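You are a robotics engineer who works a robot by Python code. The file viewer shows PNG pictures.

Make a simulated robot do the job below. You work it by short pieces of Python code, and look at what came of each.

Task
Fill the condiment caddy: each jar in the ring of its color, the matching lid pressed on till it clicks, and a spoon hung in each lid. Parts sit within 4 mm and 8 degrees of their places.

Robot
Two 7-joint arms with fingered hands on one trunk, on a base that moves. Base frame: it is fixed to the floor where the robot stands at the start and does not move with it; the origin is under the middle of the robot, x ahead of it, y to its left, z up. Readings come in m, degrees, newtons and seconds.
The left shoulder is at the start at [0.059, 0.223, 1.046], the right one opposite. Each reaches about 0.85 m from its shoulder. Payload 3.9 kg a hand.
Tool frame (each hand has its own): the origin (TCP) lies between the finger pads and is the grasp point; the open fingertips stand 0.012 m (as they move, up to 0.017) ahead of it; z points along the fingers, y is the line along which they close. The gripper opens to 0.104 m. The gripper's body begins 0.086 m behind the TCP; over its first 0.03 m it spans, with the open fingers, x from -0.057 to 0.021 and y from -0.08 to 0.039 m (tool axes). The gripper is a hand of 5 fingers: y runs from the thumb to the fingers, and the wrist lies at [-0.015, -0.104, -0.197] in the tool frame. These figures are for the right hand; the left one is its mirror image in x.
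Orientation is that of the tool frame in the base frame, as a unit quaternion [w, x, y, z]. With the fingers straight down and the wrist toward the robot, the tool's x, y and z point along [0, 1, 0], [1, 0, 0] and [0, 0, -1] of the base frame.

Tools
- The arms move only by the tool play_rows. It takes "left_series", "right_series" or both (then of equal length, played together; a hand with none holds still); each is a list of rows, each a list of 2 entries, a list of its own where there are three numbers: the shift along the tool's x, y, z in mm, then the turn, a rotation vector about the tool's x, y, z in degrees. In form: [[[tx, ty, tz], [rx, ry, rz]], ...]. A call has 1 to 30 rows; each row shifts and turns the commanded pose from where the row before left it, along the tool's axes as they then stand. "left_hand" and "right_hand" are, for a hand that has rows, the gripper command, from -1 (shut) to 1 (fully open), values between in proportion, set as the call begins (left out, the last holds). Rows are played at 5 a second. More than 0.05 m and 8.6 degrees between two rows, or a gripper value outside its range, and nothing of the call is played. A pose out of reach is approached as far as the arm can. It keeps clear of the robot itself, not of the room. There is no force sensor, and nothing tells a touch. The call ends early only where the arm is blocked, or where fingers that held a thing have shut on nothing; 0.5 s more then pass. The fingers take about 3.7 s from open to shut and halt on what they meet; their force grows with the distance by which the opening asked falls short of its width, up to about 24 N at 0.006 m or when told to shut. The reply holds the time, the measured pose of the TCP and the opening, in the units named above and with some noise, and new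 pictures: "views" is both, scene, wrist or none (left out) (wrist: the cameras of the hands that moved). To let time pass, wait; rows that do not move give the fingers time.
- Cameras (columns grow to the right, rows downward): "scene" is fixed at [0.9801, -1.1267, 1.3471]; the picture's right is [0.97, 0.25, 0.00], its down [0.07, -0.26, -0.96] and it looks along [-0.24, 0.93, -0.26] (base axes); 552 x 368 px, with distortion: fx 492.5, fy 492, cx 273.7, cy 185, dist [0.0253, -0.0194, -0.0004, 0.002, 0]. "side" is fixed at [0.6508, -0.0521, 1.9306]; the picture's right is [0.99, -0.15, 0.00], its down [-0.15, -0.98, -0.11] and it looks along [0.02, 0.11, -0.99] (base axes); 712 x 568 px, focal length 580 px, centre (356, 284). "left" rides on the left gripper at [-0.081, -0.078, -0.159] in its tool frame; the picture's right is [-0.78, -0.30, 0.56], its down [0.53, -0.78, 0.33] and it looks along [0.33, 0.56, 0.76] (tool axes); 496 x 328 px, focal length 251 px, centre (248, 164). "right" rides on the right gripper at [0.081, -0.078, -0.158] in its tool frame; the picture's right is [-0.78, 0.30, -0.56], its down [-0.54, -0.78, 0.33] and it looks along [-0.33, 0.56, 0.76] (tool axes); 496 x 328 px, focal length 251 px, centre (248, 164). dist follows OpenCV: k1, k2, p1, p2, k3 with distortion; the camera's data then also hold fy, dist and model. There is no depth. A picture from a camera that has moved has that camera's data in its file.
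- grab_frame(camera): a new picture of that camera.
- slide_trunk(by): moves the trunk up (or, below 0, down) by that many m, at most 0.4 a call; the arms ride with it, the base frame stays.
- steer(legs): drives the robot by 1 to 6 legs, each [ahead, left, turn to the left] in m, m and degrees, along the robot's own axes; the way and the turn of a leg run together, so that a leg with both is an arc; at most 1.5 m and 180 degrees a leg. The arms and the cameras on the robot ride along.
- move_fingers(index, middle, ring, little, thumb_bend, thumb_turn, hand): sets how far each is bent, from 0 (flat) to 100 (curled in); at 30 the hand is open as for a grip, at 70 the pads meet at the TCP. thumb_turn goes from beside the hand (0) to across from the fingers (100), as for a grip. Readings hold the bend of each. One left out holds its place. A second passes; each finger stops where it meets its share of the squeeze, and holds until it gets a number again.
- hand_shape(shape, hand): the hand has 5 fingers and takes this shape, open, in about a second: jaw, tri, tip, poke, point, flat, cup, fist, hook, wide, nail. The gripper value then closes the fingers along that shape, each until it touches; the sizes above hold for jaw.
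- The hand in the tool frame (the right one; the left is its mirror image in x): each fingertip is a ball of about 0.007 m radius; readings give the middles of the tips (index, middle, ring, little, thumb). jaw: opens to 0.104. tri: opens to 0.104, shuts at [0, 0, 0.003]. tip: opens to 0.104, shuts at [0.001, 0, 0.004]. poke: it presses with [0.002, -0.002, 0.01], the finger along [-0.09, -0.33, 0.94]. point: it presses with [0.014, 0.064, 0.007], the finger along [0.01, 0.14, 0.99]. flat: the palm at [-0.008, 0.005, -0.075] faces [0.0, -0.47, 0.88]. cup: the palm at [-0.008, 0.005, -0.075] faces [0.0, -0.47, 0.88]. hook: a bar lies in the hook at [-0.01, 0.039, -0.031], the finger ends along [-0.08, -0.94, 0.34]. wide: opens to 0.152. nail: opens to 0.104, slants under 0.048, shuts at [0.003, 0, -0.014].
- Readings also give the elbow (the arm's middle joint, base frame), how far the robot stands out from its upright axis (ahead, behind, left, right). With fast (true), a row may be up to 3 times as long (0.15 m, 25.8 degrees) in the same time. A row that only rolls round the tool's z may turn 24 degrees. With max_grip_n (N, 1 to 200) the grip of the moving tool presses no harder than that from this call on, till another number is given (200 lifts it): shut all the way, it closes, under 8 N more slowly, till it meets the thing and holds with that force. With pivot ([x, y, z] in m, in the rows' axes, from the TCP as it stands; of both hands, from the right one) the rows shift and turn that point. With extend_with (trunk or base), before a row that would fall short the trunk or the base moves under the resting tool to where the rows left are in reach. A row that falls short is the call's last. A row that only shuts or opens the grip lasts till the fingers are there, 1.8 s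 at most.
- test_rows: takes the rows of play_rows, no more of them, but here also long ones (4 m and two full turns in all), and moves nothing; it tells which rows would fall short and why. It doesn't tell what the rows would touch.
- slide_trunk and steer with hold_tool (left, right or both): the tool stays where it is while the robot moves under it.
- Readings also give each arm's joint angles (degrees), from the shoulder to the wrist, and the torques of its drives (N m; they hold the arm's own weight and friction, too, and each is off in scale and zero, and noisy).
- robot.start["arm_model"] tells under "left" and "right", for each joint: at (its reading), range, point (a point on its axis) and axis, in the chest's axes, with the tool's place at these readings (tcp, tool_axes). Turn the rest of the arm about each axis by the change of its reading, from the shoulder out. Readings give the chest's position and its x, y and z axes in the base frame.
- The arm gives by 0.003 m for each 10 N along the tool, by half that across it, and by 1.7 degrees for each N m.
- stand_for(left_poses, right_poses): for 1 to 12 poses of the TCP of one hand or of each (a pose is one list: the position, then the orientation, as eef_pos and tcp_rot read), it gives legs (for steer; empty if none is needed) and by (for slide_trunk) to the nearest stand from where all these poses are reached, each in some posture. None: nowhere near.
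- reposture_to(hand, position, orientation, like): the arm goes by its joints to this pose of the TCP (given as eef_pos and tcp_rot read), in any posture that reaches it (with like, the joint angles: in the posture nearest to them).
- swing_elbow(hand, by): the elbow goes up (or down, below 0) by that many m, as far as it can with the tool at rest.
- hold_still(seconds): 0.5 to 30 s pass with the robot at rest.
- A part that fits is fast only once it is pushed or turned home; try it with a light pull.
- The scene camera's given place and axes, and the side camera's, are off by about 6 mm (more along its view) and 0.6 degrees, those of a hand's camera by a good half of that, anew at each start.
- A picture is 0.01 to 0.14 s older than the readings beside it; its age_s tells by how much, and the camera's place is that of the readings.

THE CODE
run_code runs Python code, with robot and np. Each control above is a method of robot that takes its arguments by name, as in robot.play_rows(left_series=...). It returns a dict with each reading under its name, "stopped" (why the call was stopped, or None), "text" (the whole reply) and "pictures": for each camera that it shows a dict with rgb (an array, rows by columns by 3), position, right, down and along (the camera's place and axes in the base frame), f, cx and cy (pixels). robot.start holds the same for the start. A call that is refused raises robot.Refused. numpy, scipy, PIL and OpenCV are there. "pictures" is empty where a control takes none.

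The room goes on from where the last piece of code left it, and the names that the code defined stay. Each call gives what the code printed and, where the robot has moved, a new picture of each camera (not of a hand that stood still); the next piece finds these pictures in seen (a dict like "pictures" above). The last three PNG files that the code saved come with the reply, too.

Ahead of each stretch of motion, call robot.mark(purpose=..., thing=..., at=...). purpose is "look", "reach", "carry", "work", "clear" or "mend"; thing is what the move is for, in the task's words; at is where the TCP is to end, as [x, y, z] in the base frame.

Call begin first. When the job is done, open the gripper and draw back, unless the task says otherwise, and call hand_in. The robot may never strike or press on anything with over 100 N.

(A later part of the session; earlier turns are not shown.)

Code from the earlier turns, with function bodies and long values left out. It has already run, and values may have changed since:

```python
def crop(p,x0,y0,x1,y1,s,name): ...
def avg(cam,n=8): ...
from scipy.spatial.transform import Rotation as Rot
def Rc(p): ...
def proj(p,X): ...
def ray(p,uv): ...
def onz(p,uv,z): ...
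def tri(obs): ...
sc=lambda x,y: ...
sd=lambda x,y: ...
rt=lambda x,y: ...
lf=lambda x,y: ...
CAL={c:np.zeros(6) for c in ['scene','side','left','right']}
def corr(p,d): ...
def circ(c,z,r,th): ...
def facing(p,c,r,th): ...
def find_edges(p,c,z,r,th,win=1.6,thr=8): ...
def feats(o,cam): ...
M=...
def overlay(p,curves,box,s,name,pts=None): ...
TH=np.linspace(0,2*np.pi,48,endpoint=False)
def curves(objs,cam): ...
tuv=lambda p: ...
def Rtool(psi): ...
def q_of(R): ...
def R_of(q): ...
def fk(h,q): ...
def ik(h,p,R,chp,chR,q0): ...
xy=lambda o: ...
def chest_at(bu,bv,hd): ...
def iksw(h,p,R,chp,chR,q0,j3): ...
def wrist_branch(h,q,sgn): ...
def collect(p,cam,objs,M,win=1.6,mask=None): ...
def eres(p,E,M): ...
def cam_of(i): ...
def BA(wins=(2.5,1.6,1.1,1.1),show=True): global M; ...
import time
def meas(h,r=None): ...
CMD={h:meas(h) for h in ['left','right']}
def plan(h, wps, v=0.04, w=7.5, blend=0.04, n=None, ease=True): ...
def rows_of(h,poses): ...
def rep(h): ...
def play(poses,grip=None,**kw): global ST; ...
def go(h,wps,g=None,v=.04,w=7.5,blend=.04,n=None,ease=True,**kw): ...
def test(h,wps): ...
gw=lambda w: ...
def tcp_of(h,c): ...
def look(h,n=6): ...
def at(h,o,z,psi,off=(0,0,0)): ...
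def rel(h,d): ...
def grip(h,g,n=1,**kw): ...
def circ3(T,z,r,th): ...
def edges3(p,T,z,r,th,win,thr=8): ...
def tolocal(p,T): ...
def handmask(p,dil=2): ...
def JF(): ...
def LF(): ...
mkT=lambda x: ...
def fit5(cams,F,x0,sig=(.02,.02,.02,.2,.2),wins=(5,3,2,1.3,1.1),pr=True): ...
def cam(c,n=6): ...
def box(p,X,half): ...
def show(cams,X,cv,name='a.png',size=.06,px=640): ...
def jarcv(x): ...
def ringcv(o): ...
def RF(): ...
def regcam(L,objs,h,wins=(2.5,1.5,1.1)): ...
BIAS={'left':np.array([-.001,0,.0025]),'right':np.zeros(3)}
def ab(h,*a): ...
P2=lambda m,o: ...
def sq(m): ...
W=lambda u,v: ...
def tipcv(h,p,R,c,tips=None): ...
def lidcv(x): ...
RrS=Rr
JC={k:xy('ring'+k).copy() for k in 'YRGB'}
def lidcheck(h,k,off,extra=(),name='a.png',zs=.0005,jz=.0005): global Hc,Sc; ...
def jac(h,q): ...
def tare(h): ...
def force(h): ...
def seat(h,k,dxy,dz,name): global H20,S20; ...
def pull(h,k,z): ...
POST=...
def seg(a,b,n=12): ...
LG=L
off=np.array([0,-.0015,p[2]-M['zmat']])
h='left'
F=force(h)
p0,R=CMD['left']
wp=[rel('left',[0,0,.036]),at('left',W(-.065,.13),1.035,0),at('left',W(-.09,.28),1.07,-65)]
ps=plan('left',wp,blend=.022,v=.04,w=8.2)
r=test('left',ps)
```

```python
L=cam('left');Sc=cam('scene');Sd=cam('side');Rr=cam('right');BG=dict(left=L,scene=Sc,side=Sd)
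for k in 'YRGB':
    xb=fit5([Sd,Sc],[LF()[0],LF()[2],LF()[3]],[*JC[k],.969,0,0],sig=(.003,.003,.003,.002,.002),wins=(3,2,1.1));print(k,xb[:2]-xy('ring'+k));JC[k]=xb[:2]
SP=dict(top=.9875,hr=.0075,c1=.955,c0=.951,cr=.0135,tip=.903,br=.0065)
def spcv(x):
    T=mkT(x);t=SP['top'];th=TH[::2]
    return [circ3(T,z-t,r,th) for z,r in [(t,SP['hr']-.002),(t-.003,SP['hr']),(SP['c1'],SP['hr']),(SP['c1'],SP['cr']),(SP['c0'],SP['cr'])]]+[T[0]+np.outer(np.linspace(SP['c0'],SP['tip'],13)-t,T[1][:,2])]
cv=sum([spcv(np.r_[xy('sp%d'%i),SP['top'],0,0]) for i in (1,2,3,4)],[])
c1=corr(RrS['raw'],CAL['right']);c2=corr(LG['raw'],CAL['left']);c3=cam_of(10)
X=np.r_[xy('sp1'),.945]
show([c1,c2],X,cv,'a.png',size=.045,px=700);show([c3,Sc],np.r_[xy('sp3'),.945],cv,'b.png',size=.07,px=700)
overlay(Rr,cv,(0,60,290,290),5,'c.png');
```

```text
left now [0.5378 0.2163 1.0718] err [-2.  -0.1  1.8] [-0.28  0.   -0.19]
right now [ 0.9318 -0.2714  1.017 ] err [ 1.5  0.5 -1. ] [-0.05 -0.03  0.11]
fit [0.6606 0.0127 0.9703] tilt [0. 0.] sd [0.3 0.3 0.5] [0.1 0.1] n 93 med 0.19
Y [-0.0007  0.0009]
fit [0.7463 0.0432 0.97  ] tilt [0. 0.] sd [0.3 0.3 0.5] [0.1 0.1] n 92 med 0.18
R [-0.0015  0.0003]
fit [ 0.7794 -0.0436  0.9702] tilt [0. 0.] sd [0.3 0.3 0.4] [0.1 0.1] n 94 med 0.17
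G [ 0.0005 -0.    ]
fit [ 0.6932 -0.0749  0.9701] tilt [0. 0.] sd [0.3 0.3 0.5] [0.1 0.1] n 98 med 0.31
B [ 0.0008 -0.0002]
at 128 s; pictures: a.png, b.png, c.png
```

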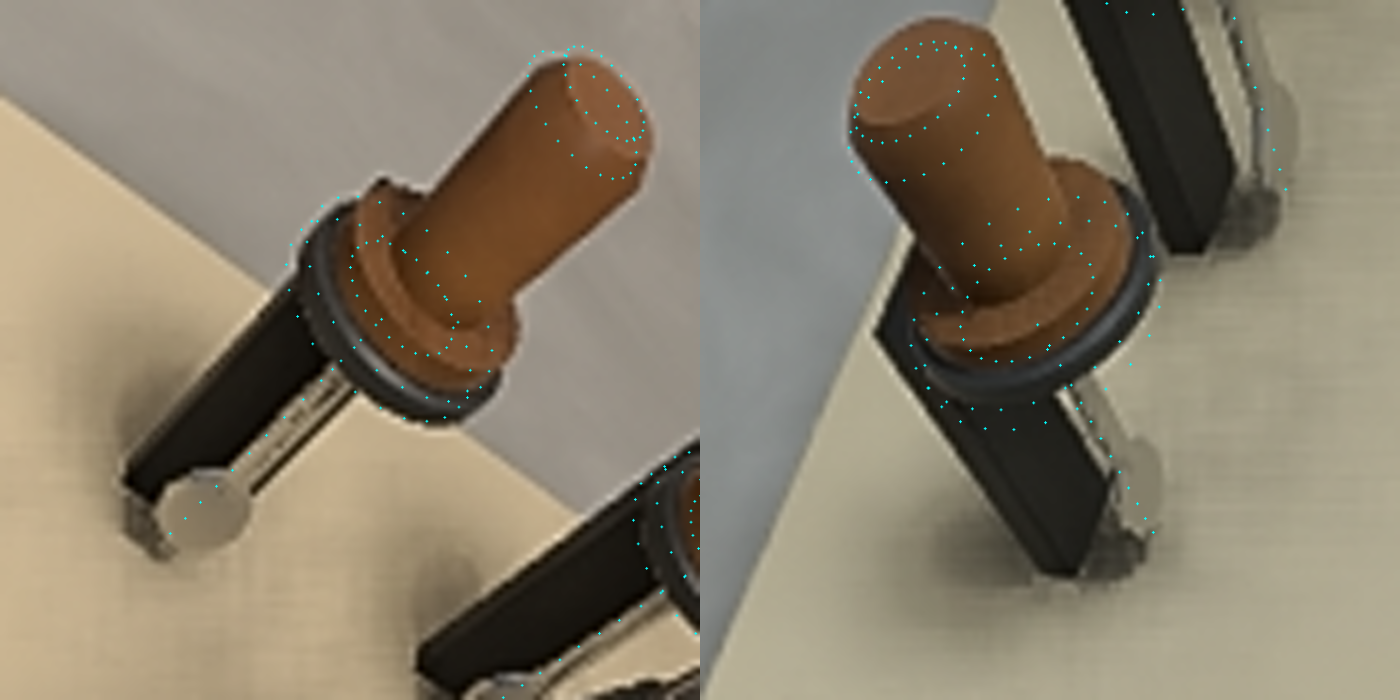

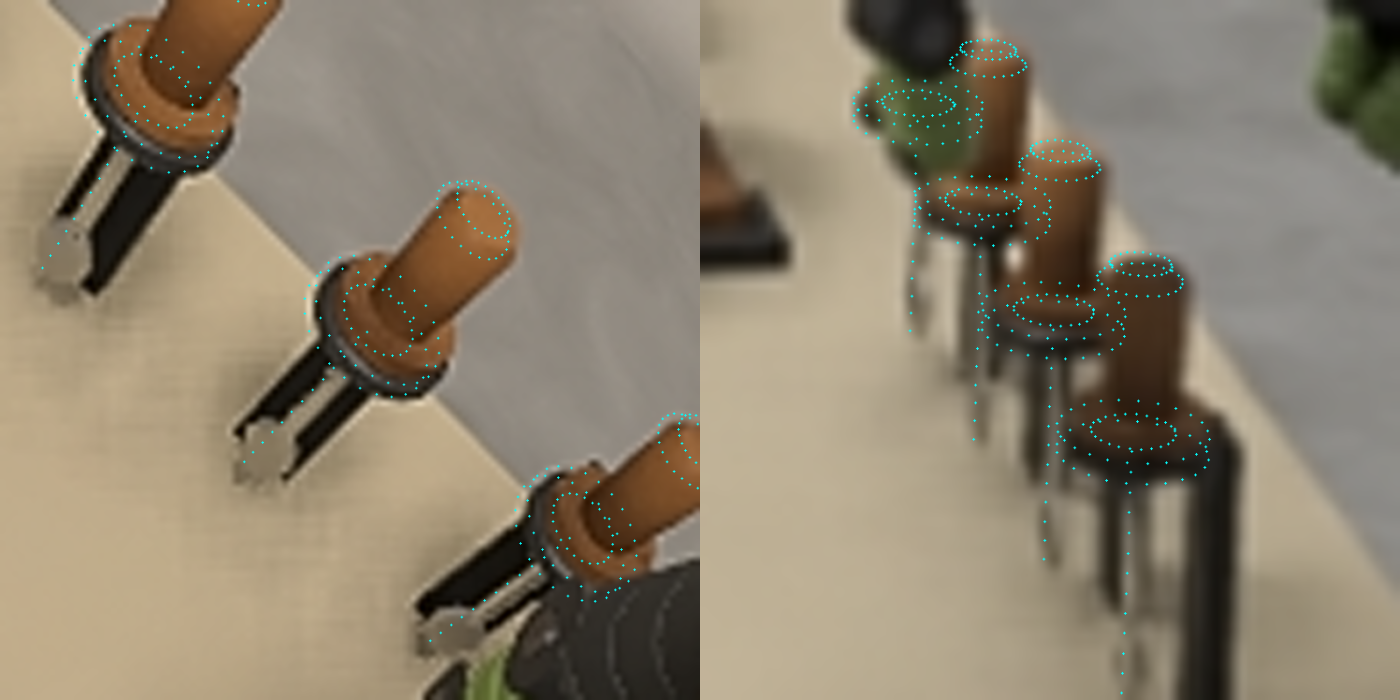

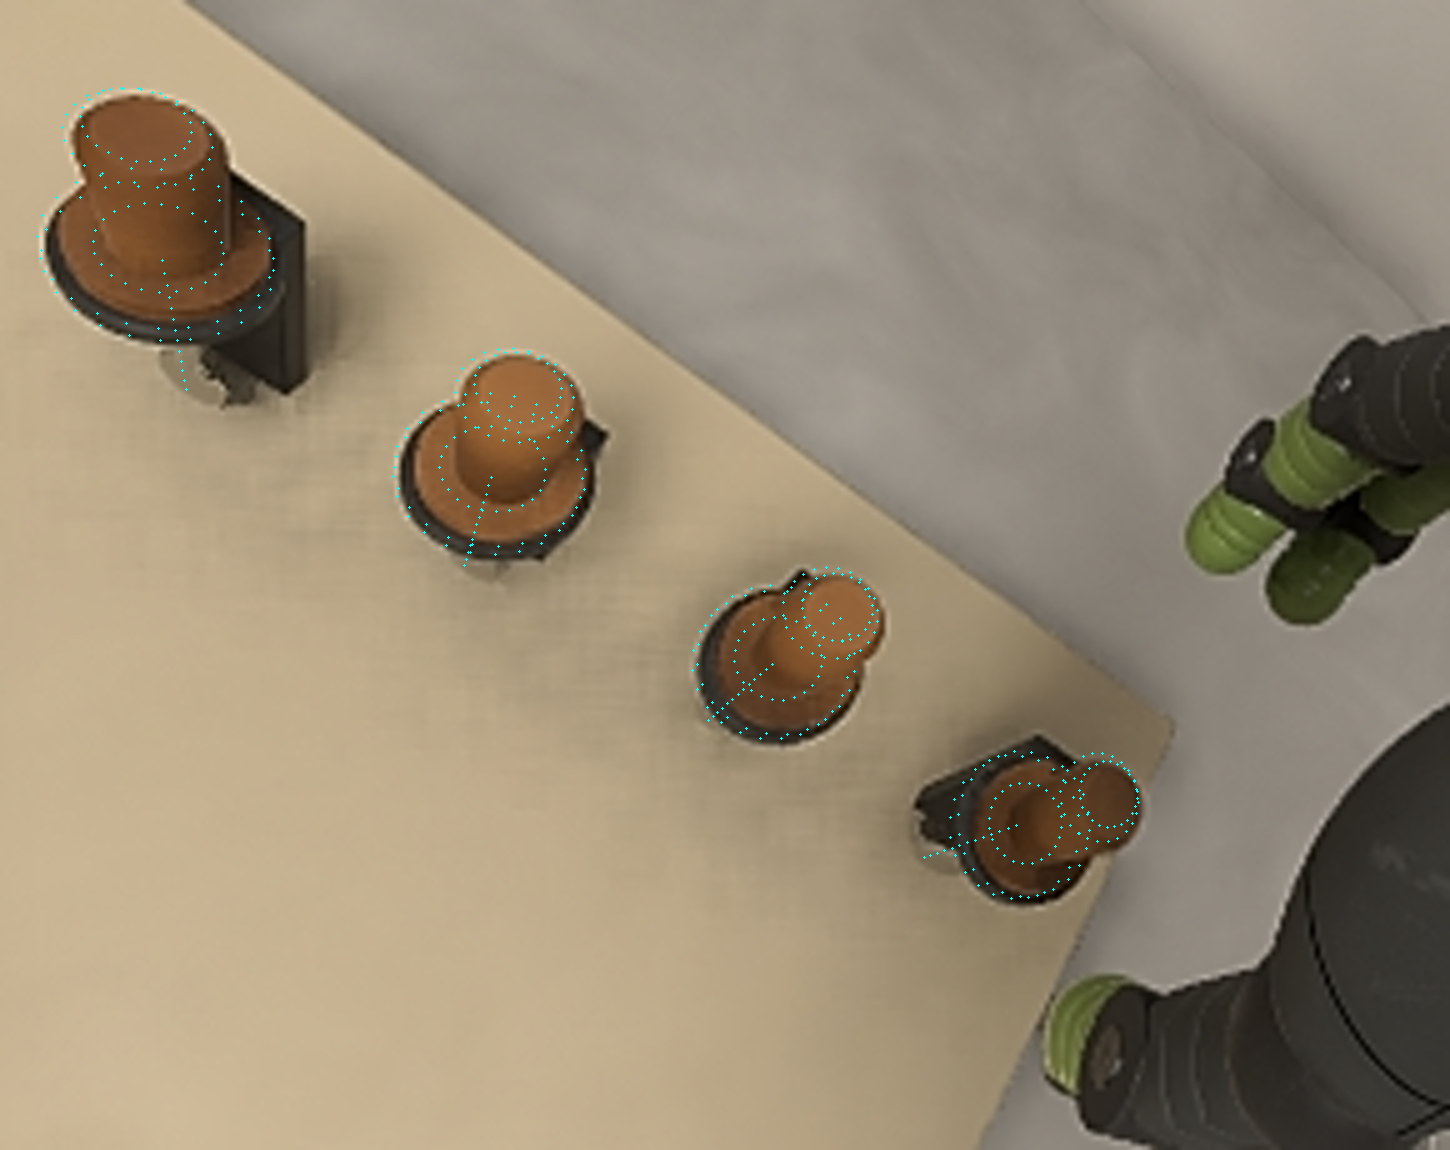

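```python
def unshow(p,X,size,px,uv):
    half=int(min(160,max(8,size*p['f']/np.linalg.norm(p['position']-X))));b=box(p,X,half)
    return np.array(b[:2])+np.array(uv)*2*half/px
X=np.r_[xy('sp1'),.945]
for nm,a,b in [('top',(612,102),(1614-700-0,73)),('bowl',(204,511),(1138-700,487))]:
    if nm=='top': b=(914-700,73)
    print(nm,*tri([(c1,unshow(c1,X,.045,700,a)),(c2,unshow(c2,X,.045,700,b))]+([(Rr,np.array([145/5,60+137/5]))] if nm=='top' else [])),xy('sp1'))
for i,uv in enumerate([(145,137),(525,393),(845,613),(1113,799)]): print(i+1,onz(Rr,(uv[0]/5,60+uv[1]/5),.988)[:2]-xy('sp%d'%(i+1)))
def handcaps(w):
    y=w/2+.007
    return [([.012,.033,-.072],[.010,.022+.65*y,-.034],.010),([.010,.022+.65*y,-.034],[.009,y+.011,-.009],.0085),([.009,y+.011,-.009],[.009,y,.004],.0075),
    ([-.008,.035,-.07],[-.009,.026+.65*y,-.033],.010),([-.009,.026+.65*y,-.033],[-.009,y+.013,-.007],.0085),([-.009,y+.013,-.007],[-.009,y,.004],.0075),
    ([-.028,.033,-.072],[-.028,.025,-.031],.010),([-.028,.025,-.031],[-.026,-.002,-.038],.0085),([-.026,-.002,-.038],[-.025,-.007,-.057],.0075),
    ([-.047,.025,-.075],[-.043,.02,-.038],.010),([-.043,.02,-.038],[-.038,-.003,-.044],.0085),([-.038,-.003,-.044],[-.036,-.008,-.063],.0075),
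    ([0,-y,.003],[0,-.012-.8*y,-.018],.009),([0,-.012-.8*y,-.018],[.004,-.025-.45*y,-.055],.0115),([.004,-.025-.45*y,-.055],[.006,-.033,-.09],.016),
    ([-.044,.025,-.08],[-.044,-.04,-.115],.014),([.01,.025,-.08],[.01,-.04,-.115],.014),([-.017,.025,-.08],[-.017,-.04,-.115],.014)]
p,R=tcp_of('right',Rr['raw'])
overlay(Sc,[seg(a,b)@R.T+p for a,b,r in handcaps(.066)],(320,150,420,260),10,'a.png')
def clear(pose,w):
    p,R=pose;return min((np.linalg.norm((seg(a,b)@R.T+p)[:,None]-POST,axis=2).min()-.003-r,i) for i,(a,b,r) in enumerate(handcaps(w)))
for k,ps_ in [('Y',[30,40,50,60,70,80]),('R',[-15,-5,5,15,25]),('B',[-20,-10,0,10]),('G',[0,10,20,30])]:
    print(k,[(psi,[round(clear(at('right',JC[k],1.006,psi),w)[0]*1000) for w in (.012,.03)]) for psi in ps_])
for psi in (60,70,80):
    test('right',[at('right','sp4',.978,5),at('right','sp4',1.08,5),at('right',W(-.046,-.08),1.08,psi-10),at('right',JC['Y'],1.07,psi),at('right',JC['Y'],1.005,psi)])
for psi in (0,10):
    test('right',[at('right','sp3',.978,5),at('right','sp3',1.08,5),at('right',JC['R'],1.07,psi),at('right',JC['R'],1.005,psi)])
```

```text
top [ 0.874  -0.1192  0.9877] [[0.5, 0.3], [0.5, 0.7], [0.1, -0.7]] [ 0.8739 -0.1177]
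bowl [ 0.8755 -0.1193  0.9098] [[0.9, -0.0], [0.1, 1.1]] [ 0.8739 -0.1177]
1 [-0.0003 -0.0022]
2 [-0.     -0.0013]
3 [ 0.0002 -0.0014]
4 [-0.0002 -0.001 ]
Y [(30, [-5, -5]), (40, [-2, -2]), (50, [4, 4]), (60, [7, 7]), (70, [9, 9]), (80, [13, 13])]
R [(-15, [21, 21]), (-5, [23, 21]), (5, [19, 16]), (15, [15, 12]), (25, [12, 8])]
B [(-20, [19, 19]), (-10, [15, 13]), (0, [11, 8]), (10, [9, 4])]
G [(0, [16, 14]), (10, [20, 19]), (20, [25, 25]), (30, [30, 30])]
every row is in reach
right fingertips at the last pose, as now bent (base frame): [[0.657, 0.053, 1.002], [0.675, 0.05, 1.002], [0.683, 0.001, 1.062], [0.693, -0.002, 1.068], [0.652, -0.029, 1.003]]
right hand would fall short: row 3, 4 (row 3: joint 7 at its end (1 is at the shoulder); short by 0.033 m and 7.0 degrees; another posture of the arm reaches the last pose; with extend_with the robot looks for a place from which the rows are in reach)
right fingertips at the last pose, as now bent (base frame): [[0.65, 0.052, 1.002], [0.668, 0.052, 1.002], [0.684, 0.005, 1.062], [0.695, 0.004, 1.068], [0.659, -0.029, 1.003]]
right hand would fall short: row 3, 4, 5 (row 3: joint 7 at its end (1 is at the shoulder); short by 0.133 m and 31.0 degrees; another posture of the arm reaches the last pose; with extend_with the robot looks for a place from which the rows are in reach)
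right fingertips at the last pose, as now bent (base frame): [[0.643, 0.05, 1.002], [0.661, 0.053, 1.002], [0.685, 0.009, 1.062], [0.696, 0.01, 1.068], [0.666, -0.028, 1.003]]
every row is in reach
right fingertips at the last pose, as now bent (base frame): [[0.779, 0.065, 1.002], [0.785, 0.048, 1.002], [0.747, 0.017, 1.062], [0.75, 0.006, 1.068], [0.706, 0.029, 1.003]]
every row is in reach
right fingertips at the last pose, as now bent (base frame): [[0.775, 0.071, 1.002], [0.784, 0.055, 1.002], [0.751, 0.018, 1.062], [0.756, 0.008, 1.068], [0.709, 0.022, 1.003]]
at 128 s; pictures: scene, side, a.png
```

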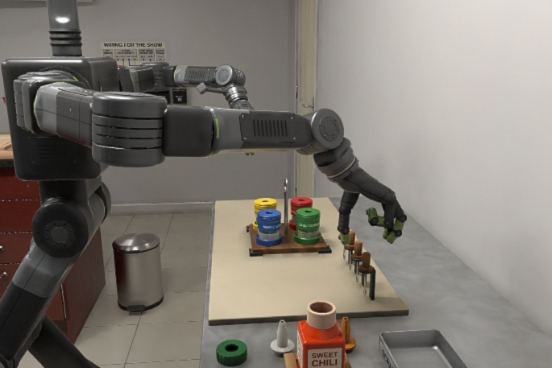

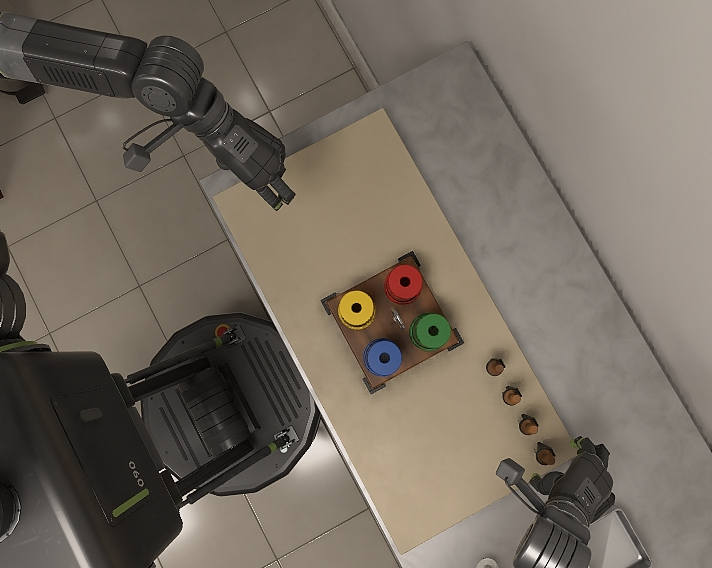

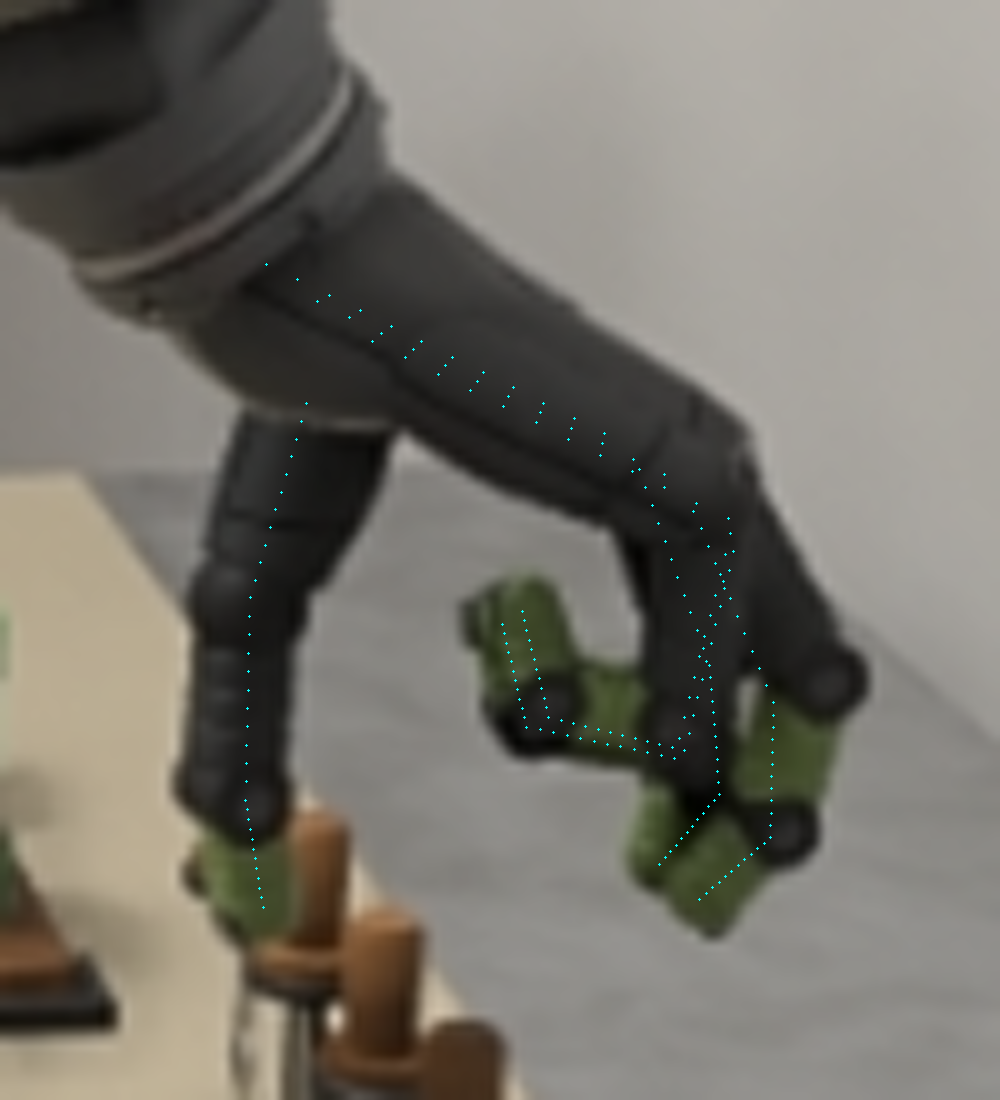

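```python
for i in (1,2,3,4): M['sp%dx'%i]+=.0003;M['sp%dy'%i]-=.0012
SP.update(top=.988,hr=.007,c1=.958,c0=.954,cr=.012,tip=.9035,bowl=.910)
print([(psi,[round(clear(at('right',JC['Y'],1.011,psi),w)[0]*1000) for w in (.012,.03)]) for psi in (55,60,65)])
for psi in (62,66):
    test('right',[at('right','sp4',.983,5),at('right','sp4',1.075,5),at('right',W(-.055,-.07),1.078,42),at('right',JC['Y'],1.07,psi),at('right',JC['Y'],1.01,psi)])
BIAS['right']=np.array([.0012,.0005,-.0007])
tg=ab('right','sp4',.983,5)
robot.mark(purpose="reach",thing="spoon for the yellow jar",at=tg[0].tolist())
go('right',[tg],g=gw(.034),v=.012)
grip('right',-1,max_grip_n=8)
time.sleep(.3)
Rr=cam('right');Sc=cam('scene');X=np.r_[xy('sp4'),.955]
cv=spcv(np.r_[xy('sp4'),SP['top'],0,0])
show([Rr,Sc],X,cv,'a.png',size=.06);show([Rr,Sc],X,[],'b.png',size=.06)
```

```text
[(55, [7, 7]), (60, [8, 8]), (65, [9, 9])]
every row is in reach
right fingertips at the last pose, as now bent (base frame): [[0.656, 0.053, 1.007], [0.674, 0.05, 1.007], [0.683, 0.002, 1.067], [0.694, -0.001, 1.073], [0.654, -0.029, 1.008]]
every row is in reach
right fingertips at the last pose, as now bent (base frame): [[0.653, 0.052, 1.007], [0.671, 0.051, 1.007], [0.684, 0.003, 1.067], [0.695, 0.002, 1.073], [0.656, -0.029, 1.008]]
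right t 129.0 pos [ 0.9304 -0.2713  0.984 ] err mm [1.  2.3 0.3] rot err [-0.   -0.    0.07] grip 0.0318 stopped None
   q [84.1, 57.0, -93.9, 85.1, -111.6, 47.6, -147.9] tau [15.53, 0.74, 5.6, 0.8, -0.36, -0.41, -0.06] elbow [0.6271, -0.5407, 1.234]
   tips [[0.0087, 0.024, 0.0037], [-0.0085, 0.0239, 0.0038], [-0.0251, -0.0075, -0.0553], [-0.0352, -0.0094, -0.0613], [0.0001, -0.0249, 0.0036]] [57.0, 57.0, 95.0, 96.0, 58.0, 100.0]
right t 130.9 pos [ 0.9304 -0.2714  0.9844] err mm [1.  2.2 0.7] rot err [-0.06 -0.1   0.07] grip 0.0063 stopped None
   q [84.1, 57.0, -93.9, 85.1, -111.6, 47.6, -147.8] tau [15.31, 0.43, 5.63, 0.64, -0.39, -0.37, -0.07] elbow [0.6271, -0.5407, 1.234]
   tips [[0.0084, 0.0079, 0.0045], [-0.0077, 0.0132, 0.0041], [-0.0251, -0.0065, -0.0589], [-0.0351, -0.0083, -0.0648], [0.0013, -0.0119, 0.0034]] [69.0, 66.0, 98.0, 99.0, 67.0, 100.0]
right now [ 0.9297 -0.2716  0.9859] err [0.4 2.  2.2] [ 0.09 -0.05  0.25]
at 131 s; pictures: scene, right, side, a.png, b.png
```

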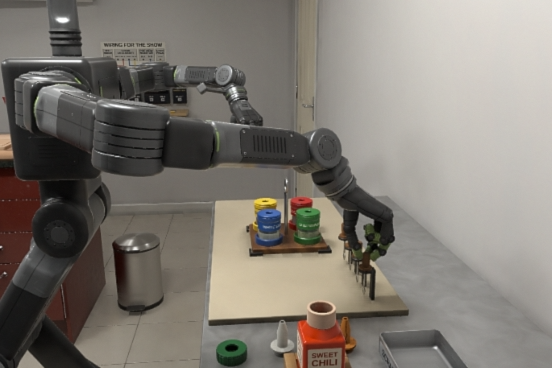

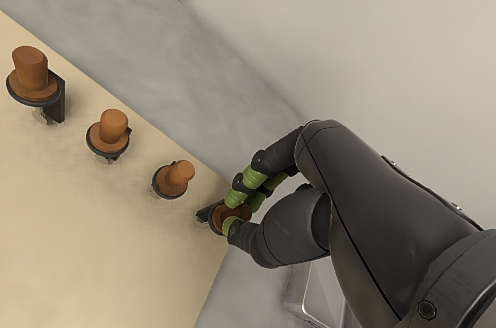

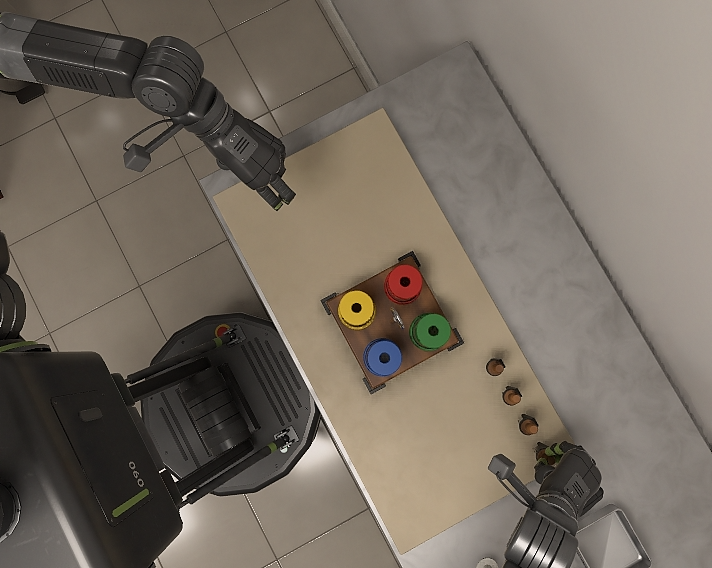

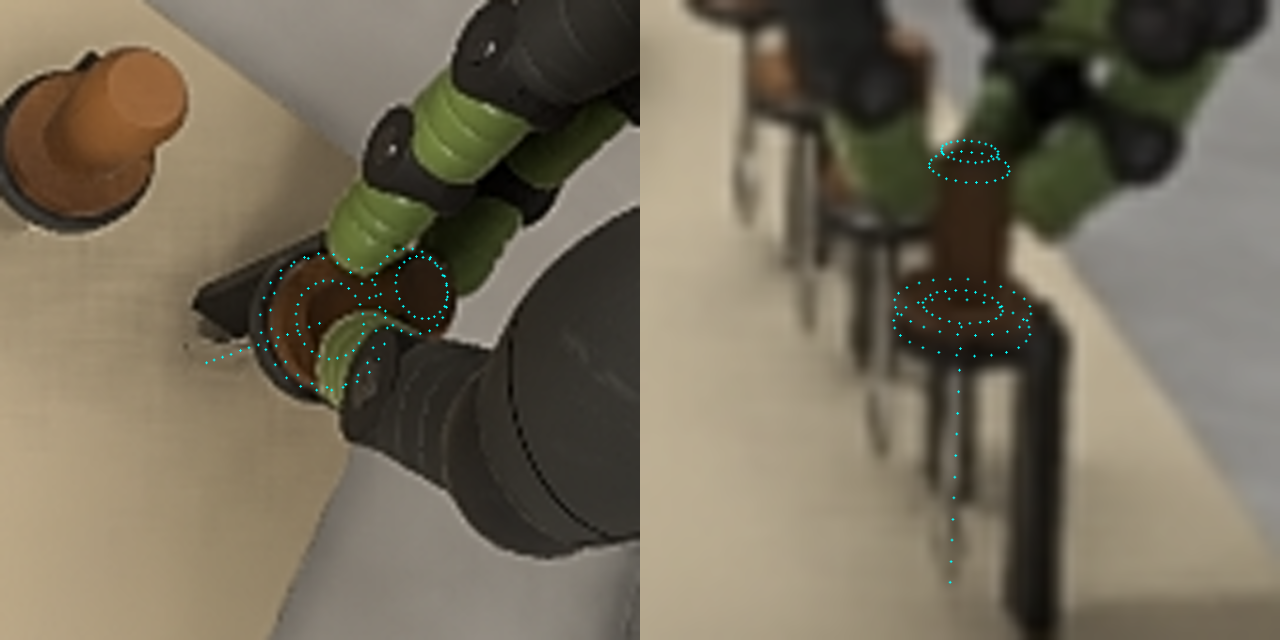

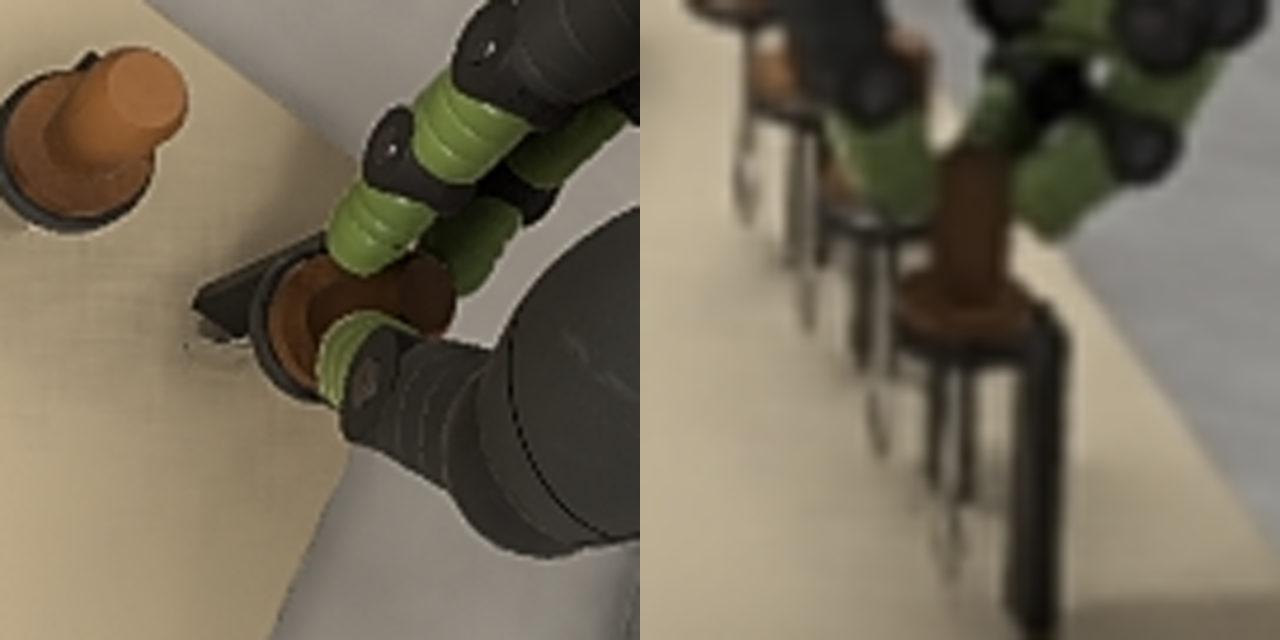

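```python
def carry_spoon(k,psi,via,off,name,gap=.008):
    BIAS['right']=np.array([-.0008,0,.0008])
    tg=ab('right',JC[k],.9822+gap,psi,off)
    c0=CMD['right'];ps=[rel('right',[0,0,z]) for z in (.005,.014,.025,.036,.047,.059)]
    CMD['right']=ps[-1];zt=tg[0][2]+.009
    try: ps+=plan('right',[([*c0[0][:2],zt],c0[1])]+[at('right',W(u,v),zt,a) for u,v,a in via]+[([*tg[0][:2],zt],tg[1]),tg],blend=.02,v=.034)
    finally: CMD['right']=c0
    print(len(ps),'min clear',min(clear(q,.012)[0] for q in ps))
    r=test('right',ps+[(tg[0]-[0,0,.06],tg[1])]);assert 'every row is in reach' in r['text']
    robot.mark(purpose="carry",thing=name,at=(tg[0]-[0,0,.058]).tolist())
    play({'right':ps})
p=(meas('right')[0]+tcp_of('right',Rr['raw'])[0])/2;R=CMD['right'][1]
off=np.array([-.0015,0,p[2]-SP['tip']]);print(off)
carry_spoon('Y',63,[(-.058,-.07,42)],off,'spoon for the yellow jar')
```

```text
[-0.0015  0.      0.0817]
21 min clear 0.03311603373542736
every row is in reach
right fingertips at the last pose, as now bent (base frame): [[0.65, 0.021, 1.008], [0.668, 0.023, 1.008], [0.682, 0.002, 1.071], [0.692, 0.0, 1.077], [0.656, 0.0, 1.009]]
right t 136.2 pos [0.6609 0.0122 1.072 ] err mm [ 1.  -0.6  0.9] rot err [0. 0. 0.] grip 0.0053 stopped None
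   q [91.1, 30.0, -88.7, 107.2, -99.0, 55.7, -162.6] tau [15.34, -0.01, 5.67, 0.37, -0.34, -0.58, -0.14] elbow [0.6819, -0.3982, 1.2638]
   tips [[0.0083, 0.0091, 0.0036], [-0.0092, 0.0124, 0.0042], [-0.0244, -0.0046, -0.0648], [-0.0376, -0.0061, -0.0713], [0.0001, -0.0114, 0.0021]] [70.0, 66.0, 100.0, 100.0, 68.0, 100.0]
at 136 s; pictures: scene, right, side
```

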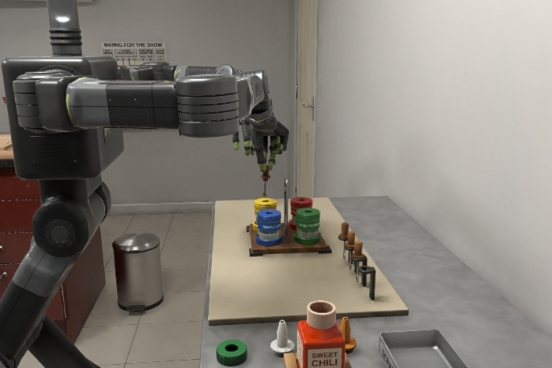

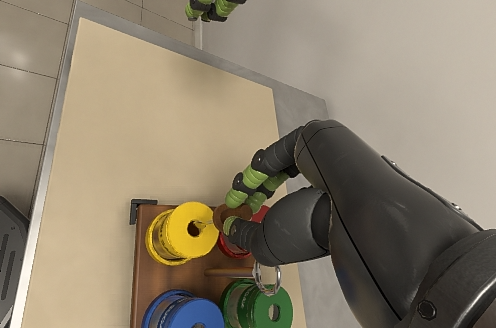

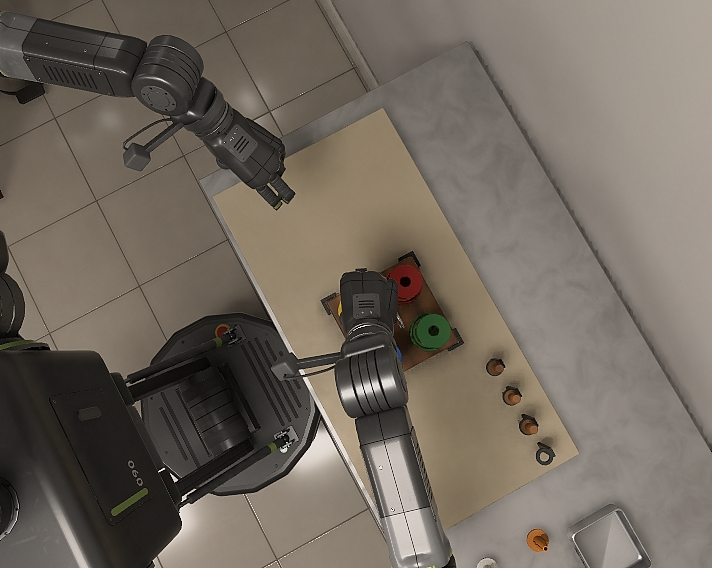

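```python
def spoonlook(k):
    global Rr,Sc,L,XV
    Rr=cam('right');Sc=cam('scene',10);L=cam('left');XV=np.r_[JC[k],1.005]
    cv=[circ(JC[k],.9822,M['holer'],TH[::2]),circ(JC[k],.9822,M['lidr'],TH),np.c_[np.tile(JC[k],(10,1)),np.linspace(.9822,1.0722,10)]]
    show([Rr,Sc,L],XV,cv,'a.png',size=.05,px=500);show([Rr,Sc,L],XV,[],'b.png',size=.05,px=500)
spoonlook('Y')
```

```text
right now [0.6602 0.0139 1.0718] err [0.3 1.1 0.7] [0.01 0.08 0.14]
left now [0.5385 0.2175 1.0728] err [-1.3  1.1  2.8] [-0.22  0.01 -0.01]
at 136 s; pictures: a.png, b.png
```

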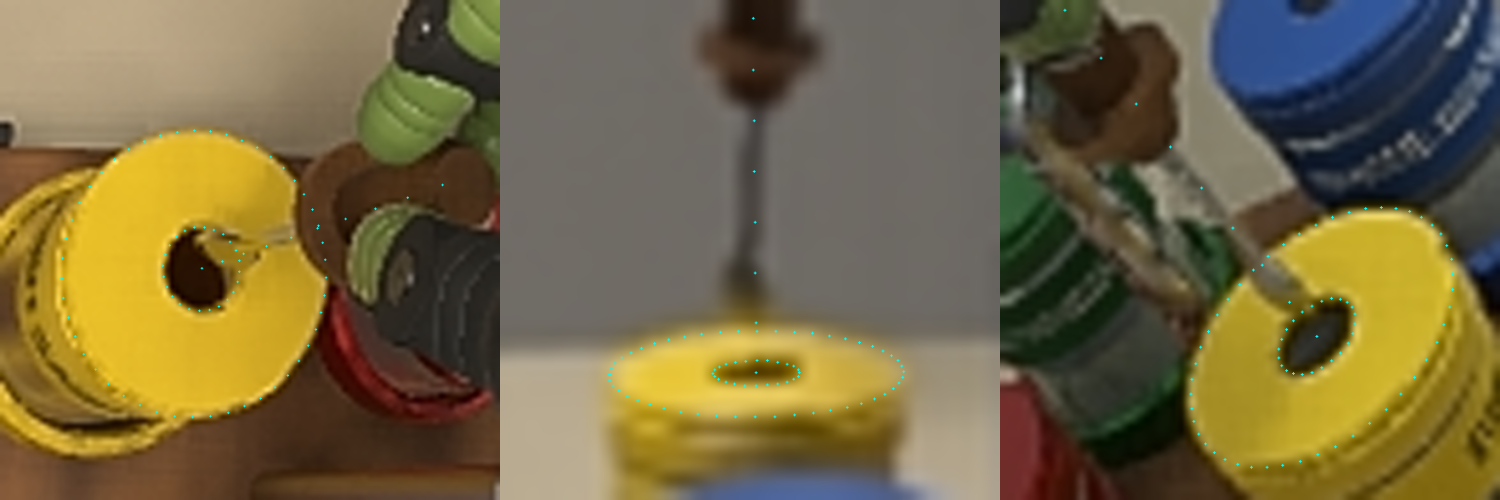

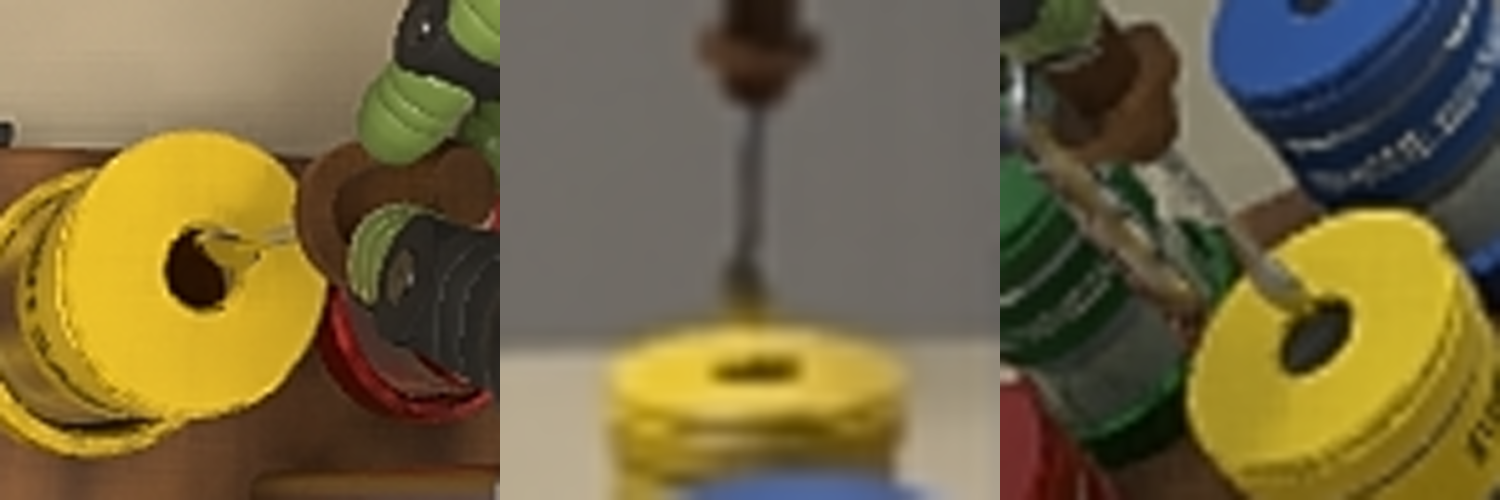

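```python
def spt(k,*uvs):
    o=[(c,unshow(c,XV,.05,500,(uv[0]-500*i,uv[1]))) for i,(c,uv) in enumerate(zip([Rr,Sc,L],uvs)) if uv]
    X,e=tri(o);print(((X[:2]-JC[k])*1000).round(1),X[2].round(4),e);return X
hole=spt('Y',(202,268),(757,372),(1317,336));bowl=spt('Y',(229,249),(745,288),(1277,285));col=spt('Y',(368,216),(760,50),(1108,92))
```

```text
[-0.   0.1] 0.9823 [[0.0, 0.0], [-0.1, 0.0], [-0.1, 0.0]]
[-2.   1.2] 0.9987 [[-0.1, -0.3], [0.2, 0.0], [0.2, -0.2]]
[1.9 0.7] 1.0463 [[-0.0, -0.2], [0.3, -0.1], [0.6, -0.2]]
at 136 s; pictures: none, as the robot has not moved
```

```python
def insert(k,bowl,col,hole,extra=.0005,rot=1.):
    d=(col-bowl)/np.linalg.norm(col-bowl);rv=np.cross(d,[0,0,1.]);print('tilt',np.degrees(rv))
    Rk=Rot.from_rotvec(rv*rot).as_matrix();p0,R0=CMD['right'];pm=(meas('right')[0]+tcp_of('right',Rr['raw'])[0])/2
    R=Rk@R0
    pa=p0+(np.r_[hole[:2],bowl[2]]+Rk@(pm-bowl))-pm
    pb=p0+(np.r_[hole[:2],hole[2]+.002-extra]+Rk@(pm-col))-pm
    ps=[(pa-[0,0,.002],R),(pa-[0,0,.007],R),(pa-[0,0,.014],R),(pa-[0,0,.022],R)];a=ps[-1][0]
    ps+=[(a+(pb-a)*t,R) for t in (.25,.5,.75,.92,1)]
    print('down',pb-p0,'clear',[round(clear(ps[-1],w)[0],4) for w in (.012,.03)])
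    r=test('right',ps);assert 'every row is in reach' in r['text']
    tare('right');play({'right':ps});force('right')
insert('Y',bowl,col,hole)
time.sleep(.3);spoonlook('Y')
```

```text
tilt [-0.5844 -4.6093  0.    ]
down [-0.0039 -0.0004 -0.0627] clear [np.float64(0.016), np.float64(0.016)]
every row is in reach
right fingertips at the last pose, as now bent (base frame): [[0.648, 0.021, 1.005], [0.665, 0.022, 1.006], [0.673, 0.005, 1.076], [0.685, 0.002, 1.083], [0.653, 0.001, 1.006]]
right t 138.5 pos [0.654  0.0121 1.0112] err mm [-1.9 -0.4  2.8] rot err [ 0.06 -0.18  0.  ] grip 0.0066 stopped None
   q [86.7, 29.2, -94.8, 110.5, -114.2, 51.8, -155.5] tau [13.62, -0.11, 4.66, 1.37, -0.22, -0.15, -0.03] elbow [0.681, -0.3882, 1.2396]
   tips [[0.0078, 0.0079, 0.0038], [-0.0092, 0.0124, 0.0042], [-0.0244, -0.0046, -0.0648], [-0.0376, -0.0061, -0.0713], [0.0001, -0.0114, 0.0021]] [70.0, 66.0, 100.0, 100.0, 67.0, 100.0]
   force on hand [1.  1.3 2. ]
right now [0.654  0.0142 1.012 ] err [-2.   1.7  3.7] [ 0.05 -0.21 -0.02]
left now [0.5385 0.2175 1.0725] err [-1.2  1.1  2.5] [-0.22 -0.01 -0.04]
at 139 s; pictures: scene, right, side, a.png, b.png
```

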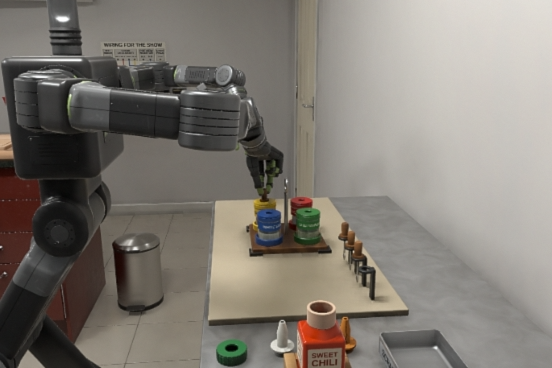

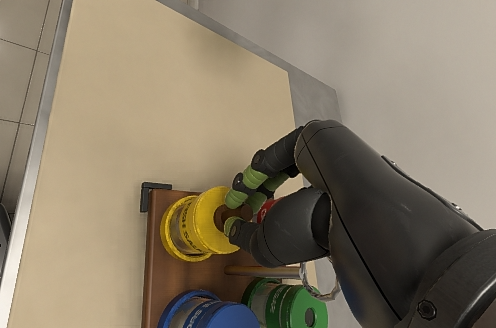

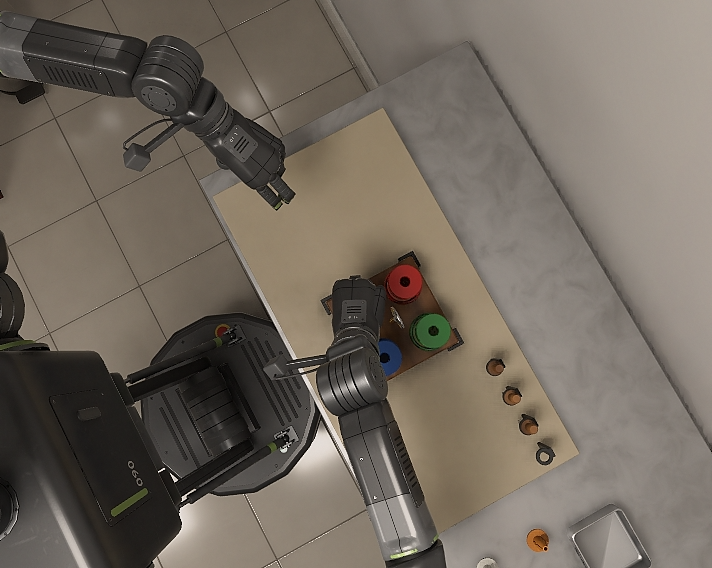

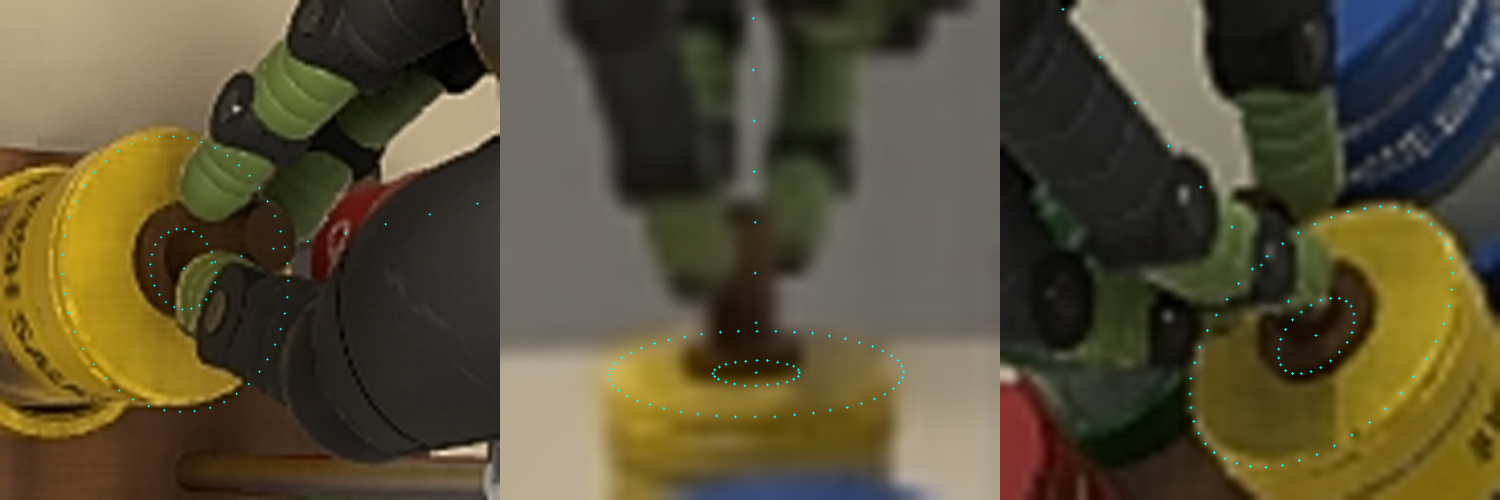

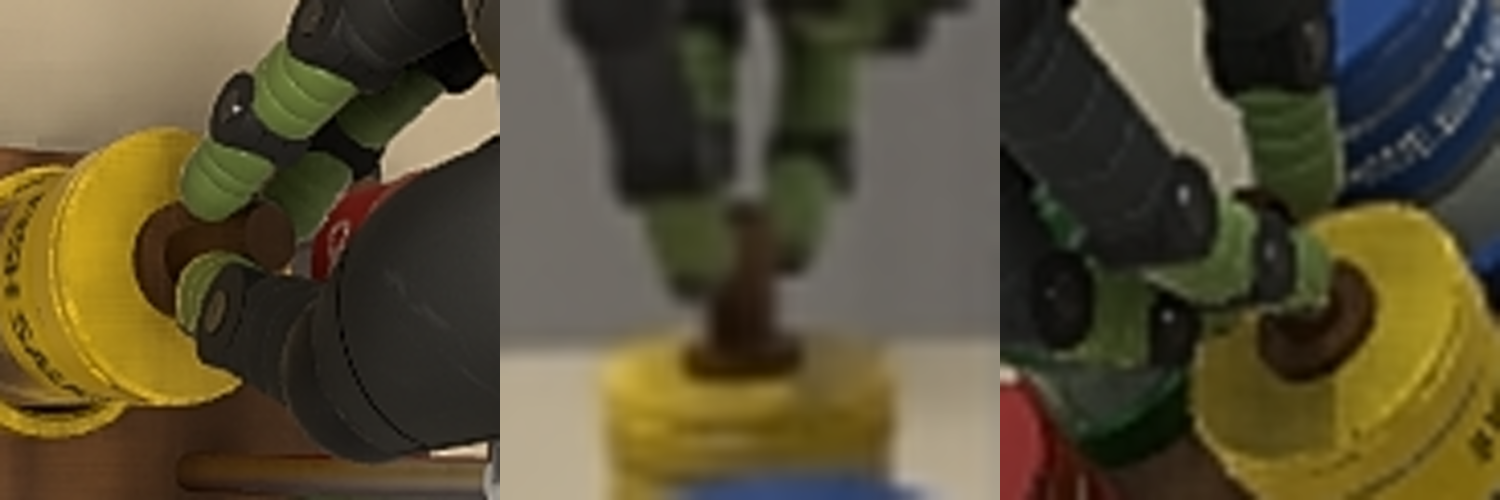

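```python
go('right',[rel('right',[.002,-.0003,0])],n=1)
def next_spoon(sp,via,psi,prev,name):
    BIAS['right']=np.array([.001,.001,0])
    tg=ab('right',sp,1.006,psi)
    wp=[rel('right',[0,0,.042])]+[at('right',W(u,v),1.05,a) for u,v,a in via]+[([*tg[0][:2],1.035],tg[1]),tg]
    ps=plan('right',wp,blend=.02,v=.036)
    print(len(ps),'min clear',min(clear(q,.034)[0] for q in ps))
    r=test('right',ps+[(tg[0]-[0,0,.025],tg[1]),(tg[0]+[0,0,.075],tg[1])]);assert 'every row is in reach' in r['text']
    robot.mark(purpose="clear",thing=prev,at=wp[0][0].tolist())
    grip('right',gw(.032))
    robot.mark(purpose="reach",thing=name,at=at('right',sp,.984,psi)[0].tolist())
    play({'right':ps})
next_spoon('sp3',[(-.062,-.07,42)],0,'spoon in the yellow lid','spoon for the red jar')
```

```text
right t 139.0 pos [0.6558 0.0125 1.0115] err mm [-2.1  0.3  3.1] rot err [ 0.07 -0.07  0.  ] grip 0.0067 stopped None
   q [86.6, 29.4, -94.8, 110.1, -113.9, 51.6, -156.0] tau [13.43, 0.16, 3.93, 0.77, -0.06, -0.1, -0.14] elbow [0.6788, -0.3921, 1.2388]
   tips [[0.0078, 0.0072, 0.0023], [-0.0092, 0.0124, 0.0042], [-0.0244, -0.0046, -0.0648], [-0.0376, -0.0061, -0.0713], [0.0001, -0.0114, 0.0021]] [70.0, 66.0, 100.0, 100.0, 67.0, 100.0]
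14 min clear 0.015378841936827575
every row is in reach
right fingertips at the last pose, as now bent (base frame): [[0.913, -0.213, 1.079], [0.924, -0.227, 1.078], [0.914, -0.248, 1.147], [0.917, -0.26, 1.153], [0.899, -0.227, 1.079]]
right t 140.7 pos [0.6565 0.0116 1.0104] err mm [-1.4 -0.6  2. ] rot err [ 0.07 -0.07  0.  ] grip 0.0314 stopped None
   q [86.5, 29.4, -94.9, 110.0, -114.0, 51.5, -156.1] tau [15.6, -0.62, 5.68, 0.85, -0.4, -0.41, -0.11] elbow [0.6788, -0.3921, 1.2388]
   tips [[0.0084, 0.023, 0.0038], [-0.0091, 0.0244, 0.0049], [-0.025, -0.0067, -0.0572], [-0.0375, -0.0087, -0.0633], [0.0006, -0.0238, 0.0031]] [58.0, 57.0, 96.0, 97.0, 58.0, 100.0]
right t 144.1 pos [ 0.9105 -0.2247  1.0082] err mm [-0.3 -2.   2.2] rot err [-0.2  -0.28  0.2 ] grip 0.0314 stopped None
   q [86.7, 52.9, -93.9, 90.8, -119.0, 55.7, -132.3] tau [15.17, 0.67, 5.68, 1.04, -0.65, -0.36, -0.05] elbow [0.6401, -0.5217, 1.2421]
   tips [[0.0084, 0.023, 0.0038], [-0.0091, 0.0244, 0.0049], [-0.0253, -0.0065, -0.0554], [-0.0361, -0.0098, -0.0609], [0.0006, -0.0238, 0.0031]] [58.0, 57.0, 95.0, 96.0, 58.0, 100.0]
at 144 s; pictures: scene, right, side
```

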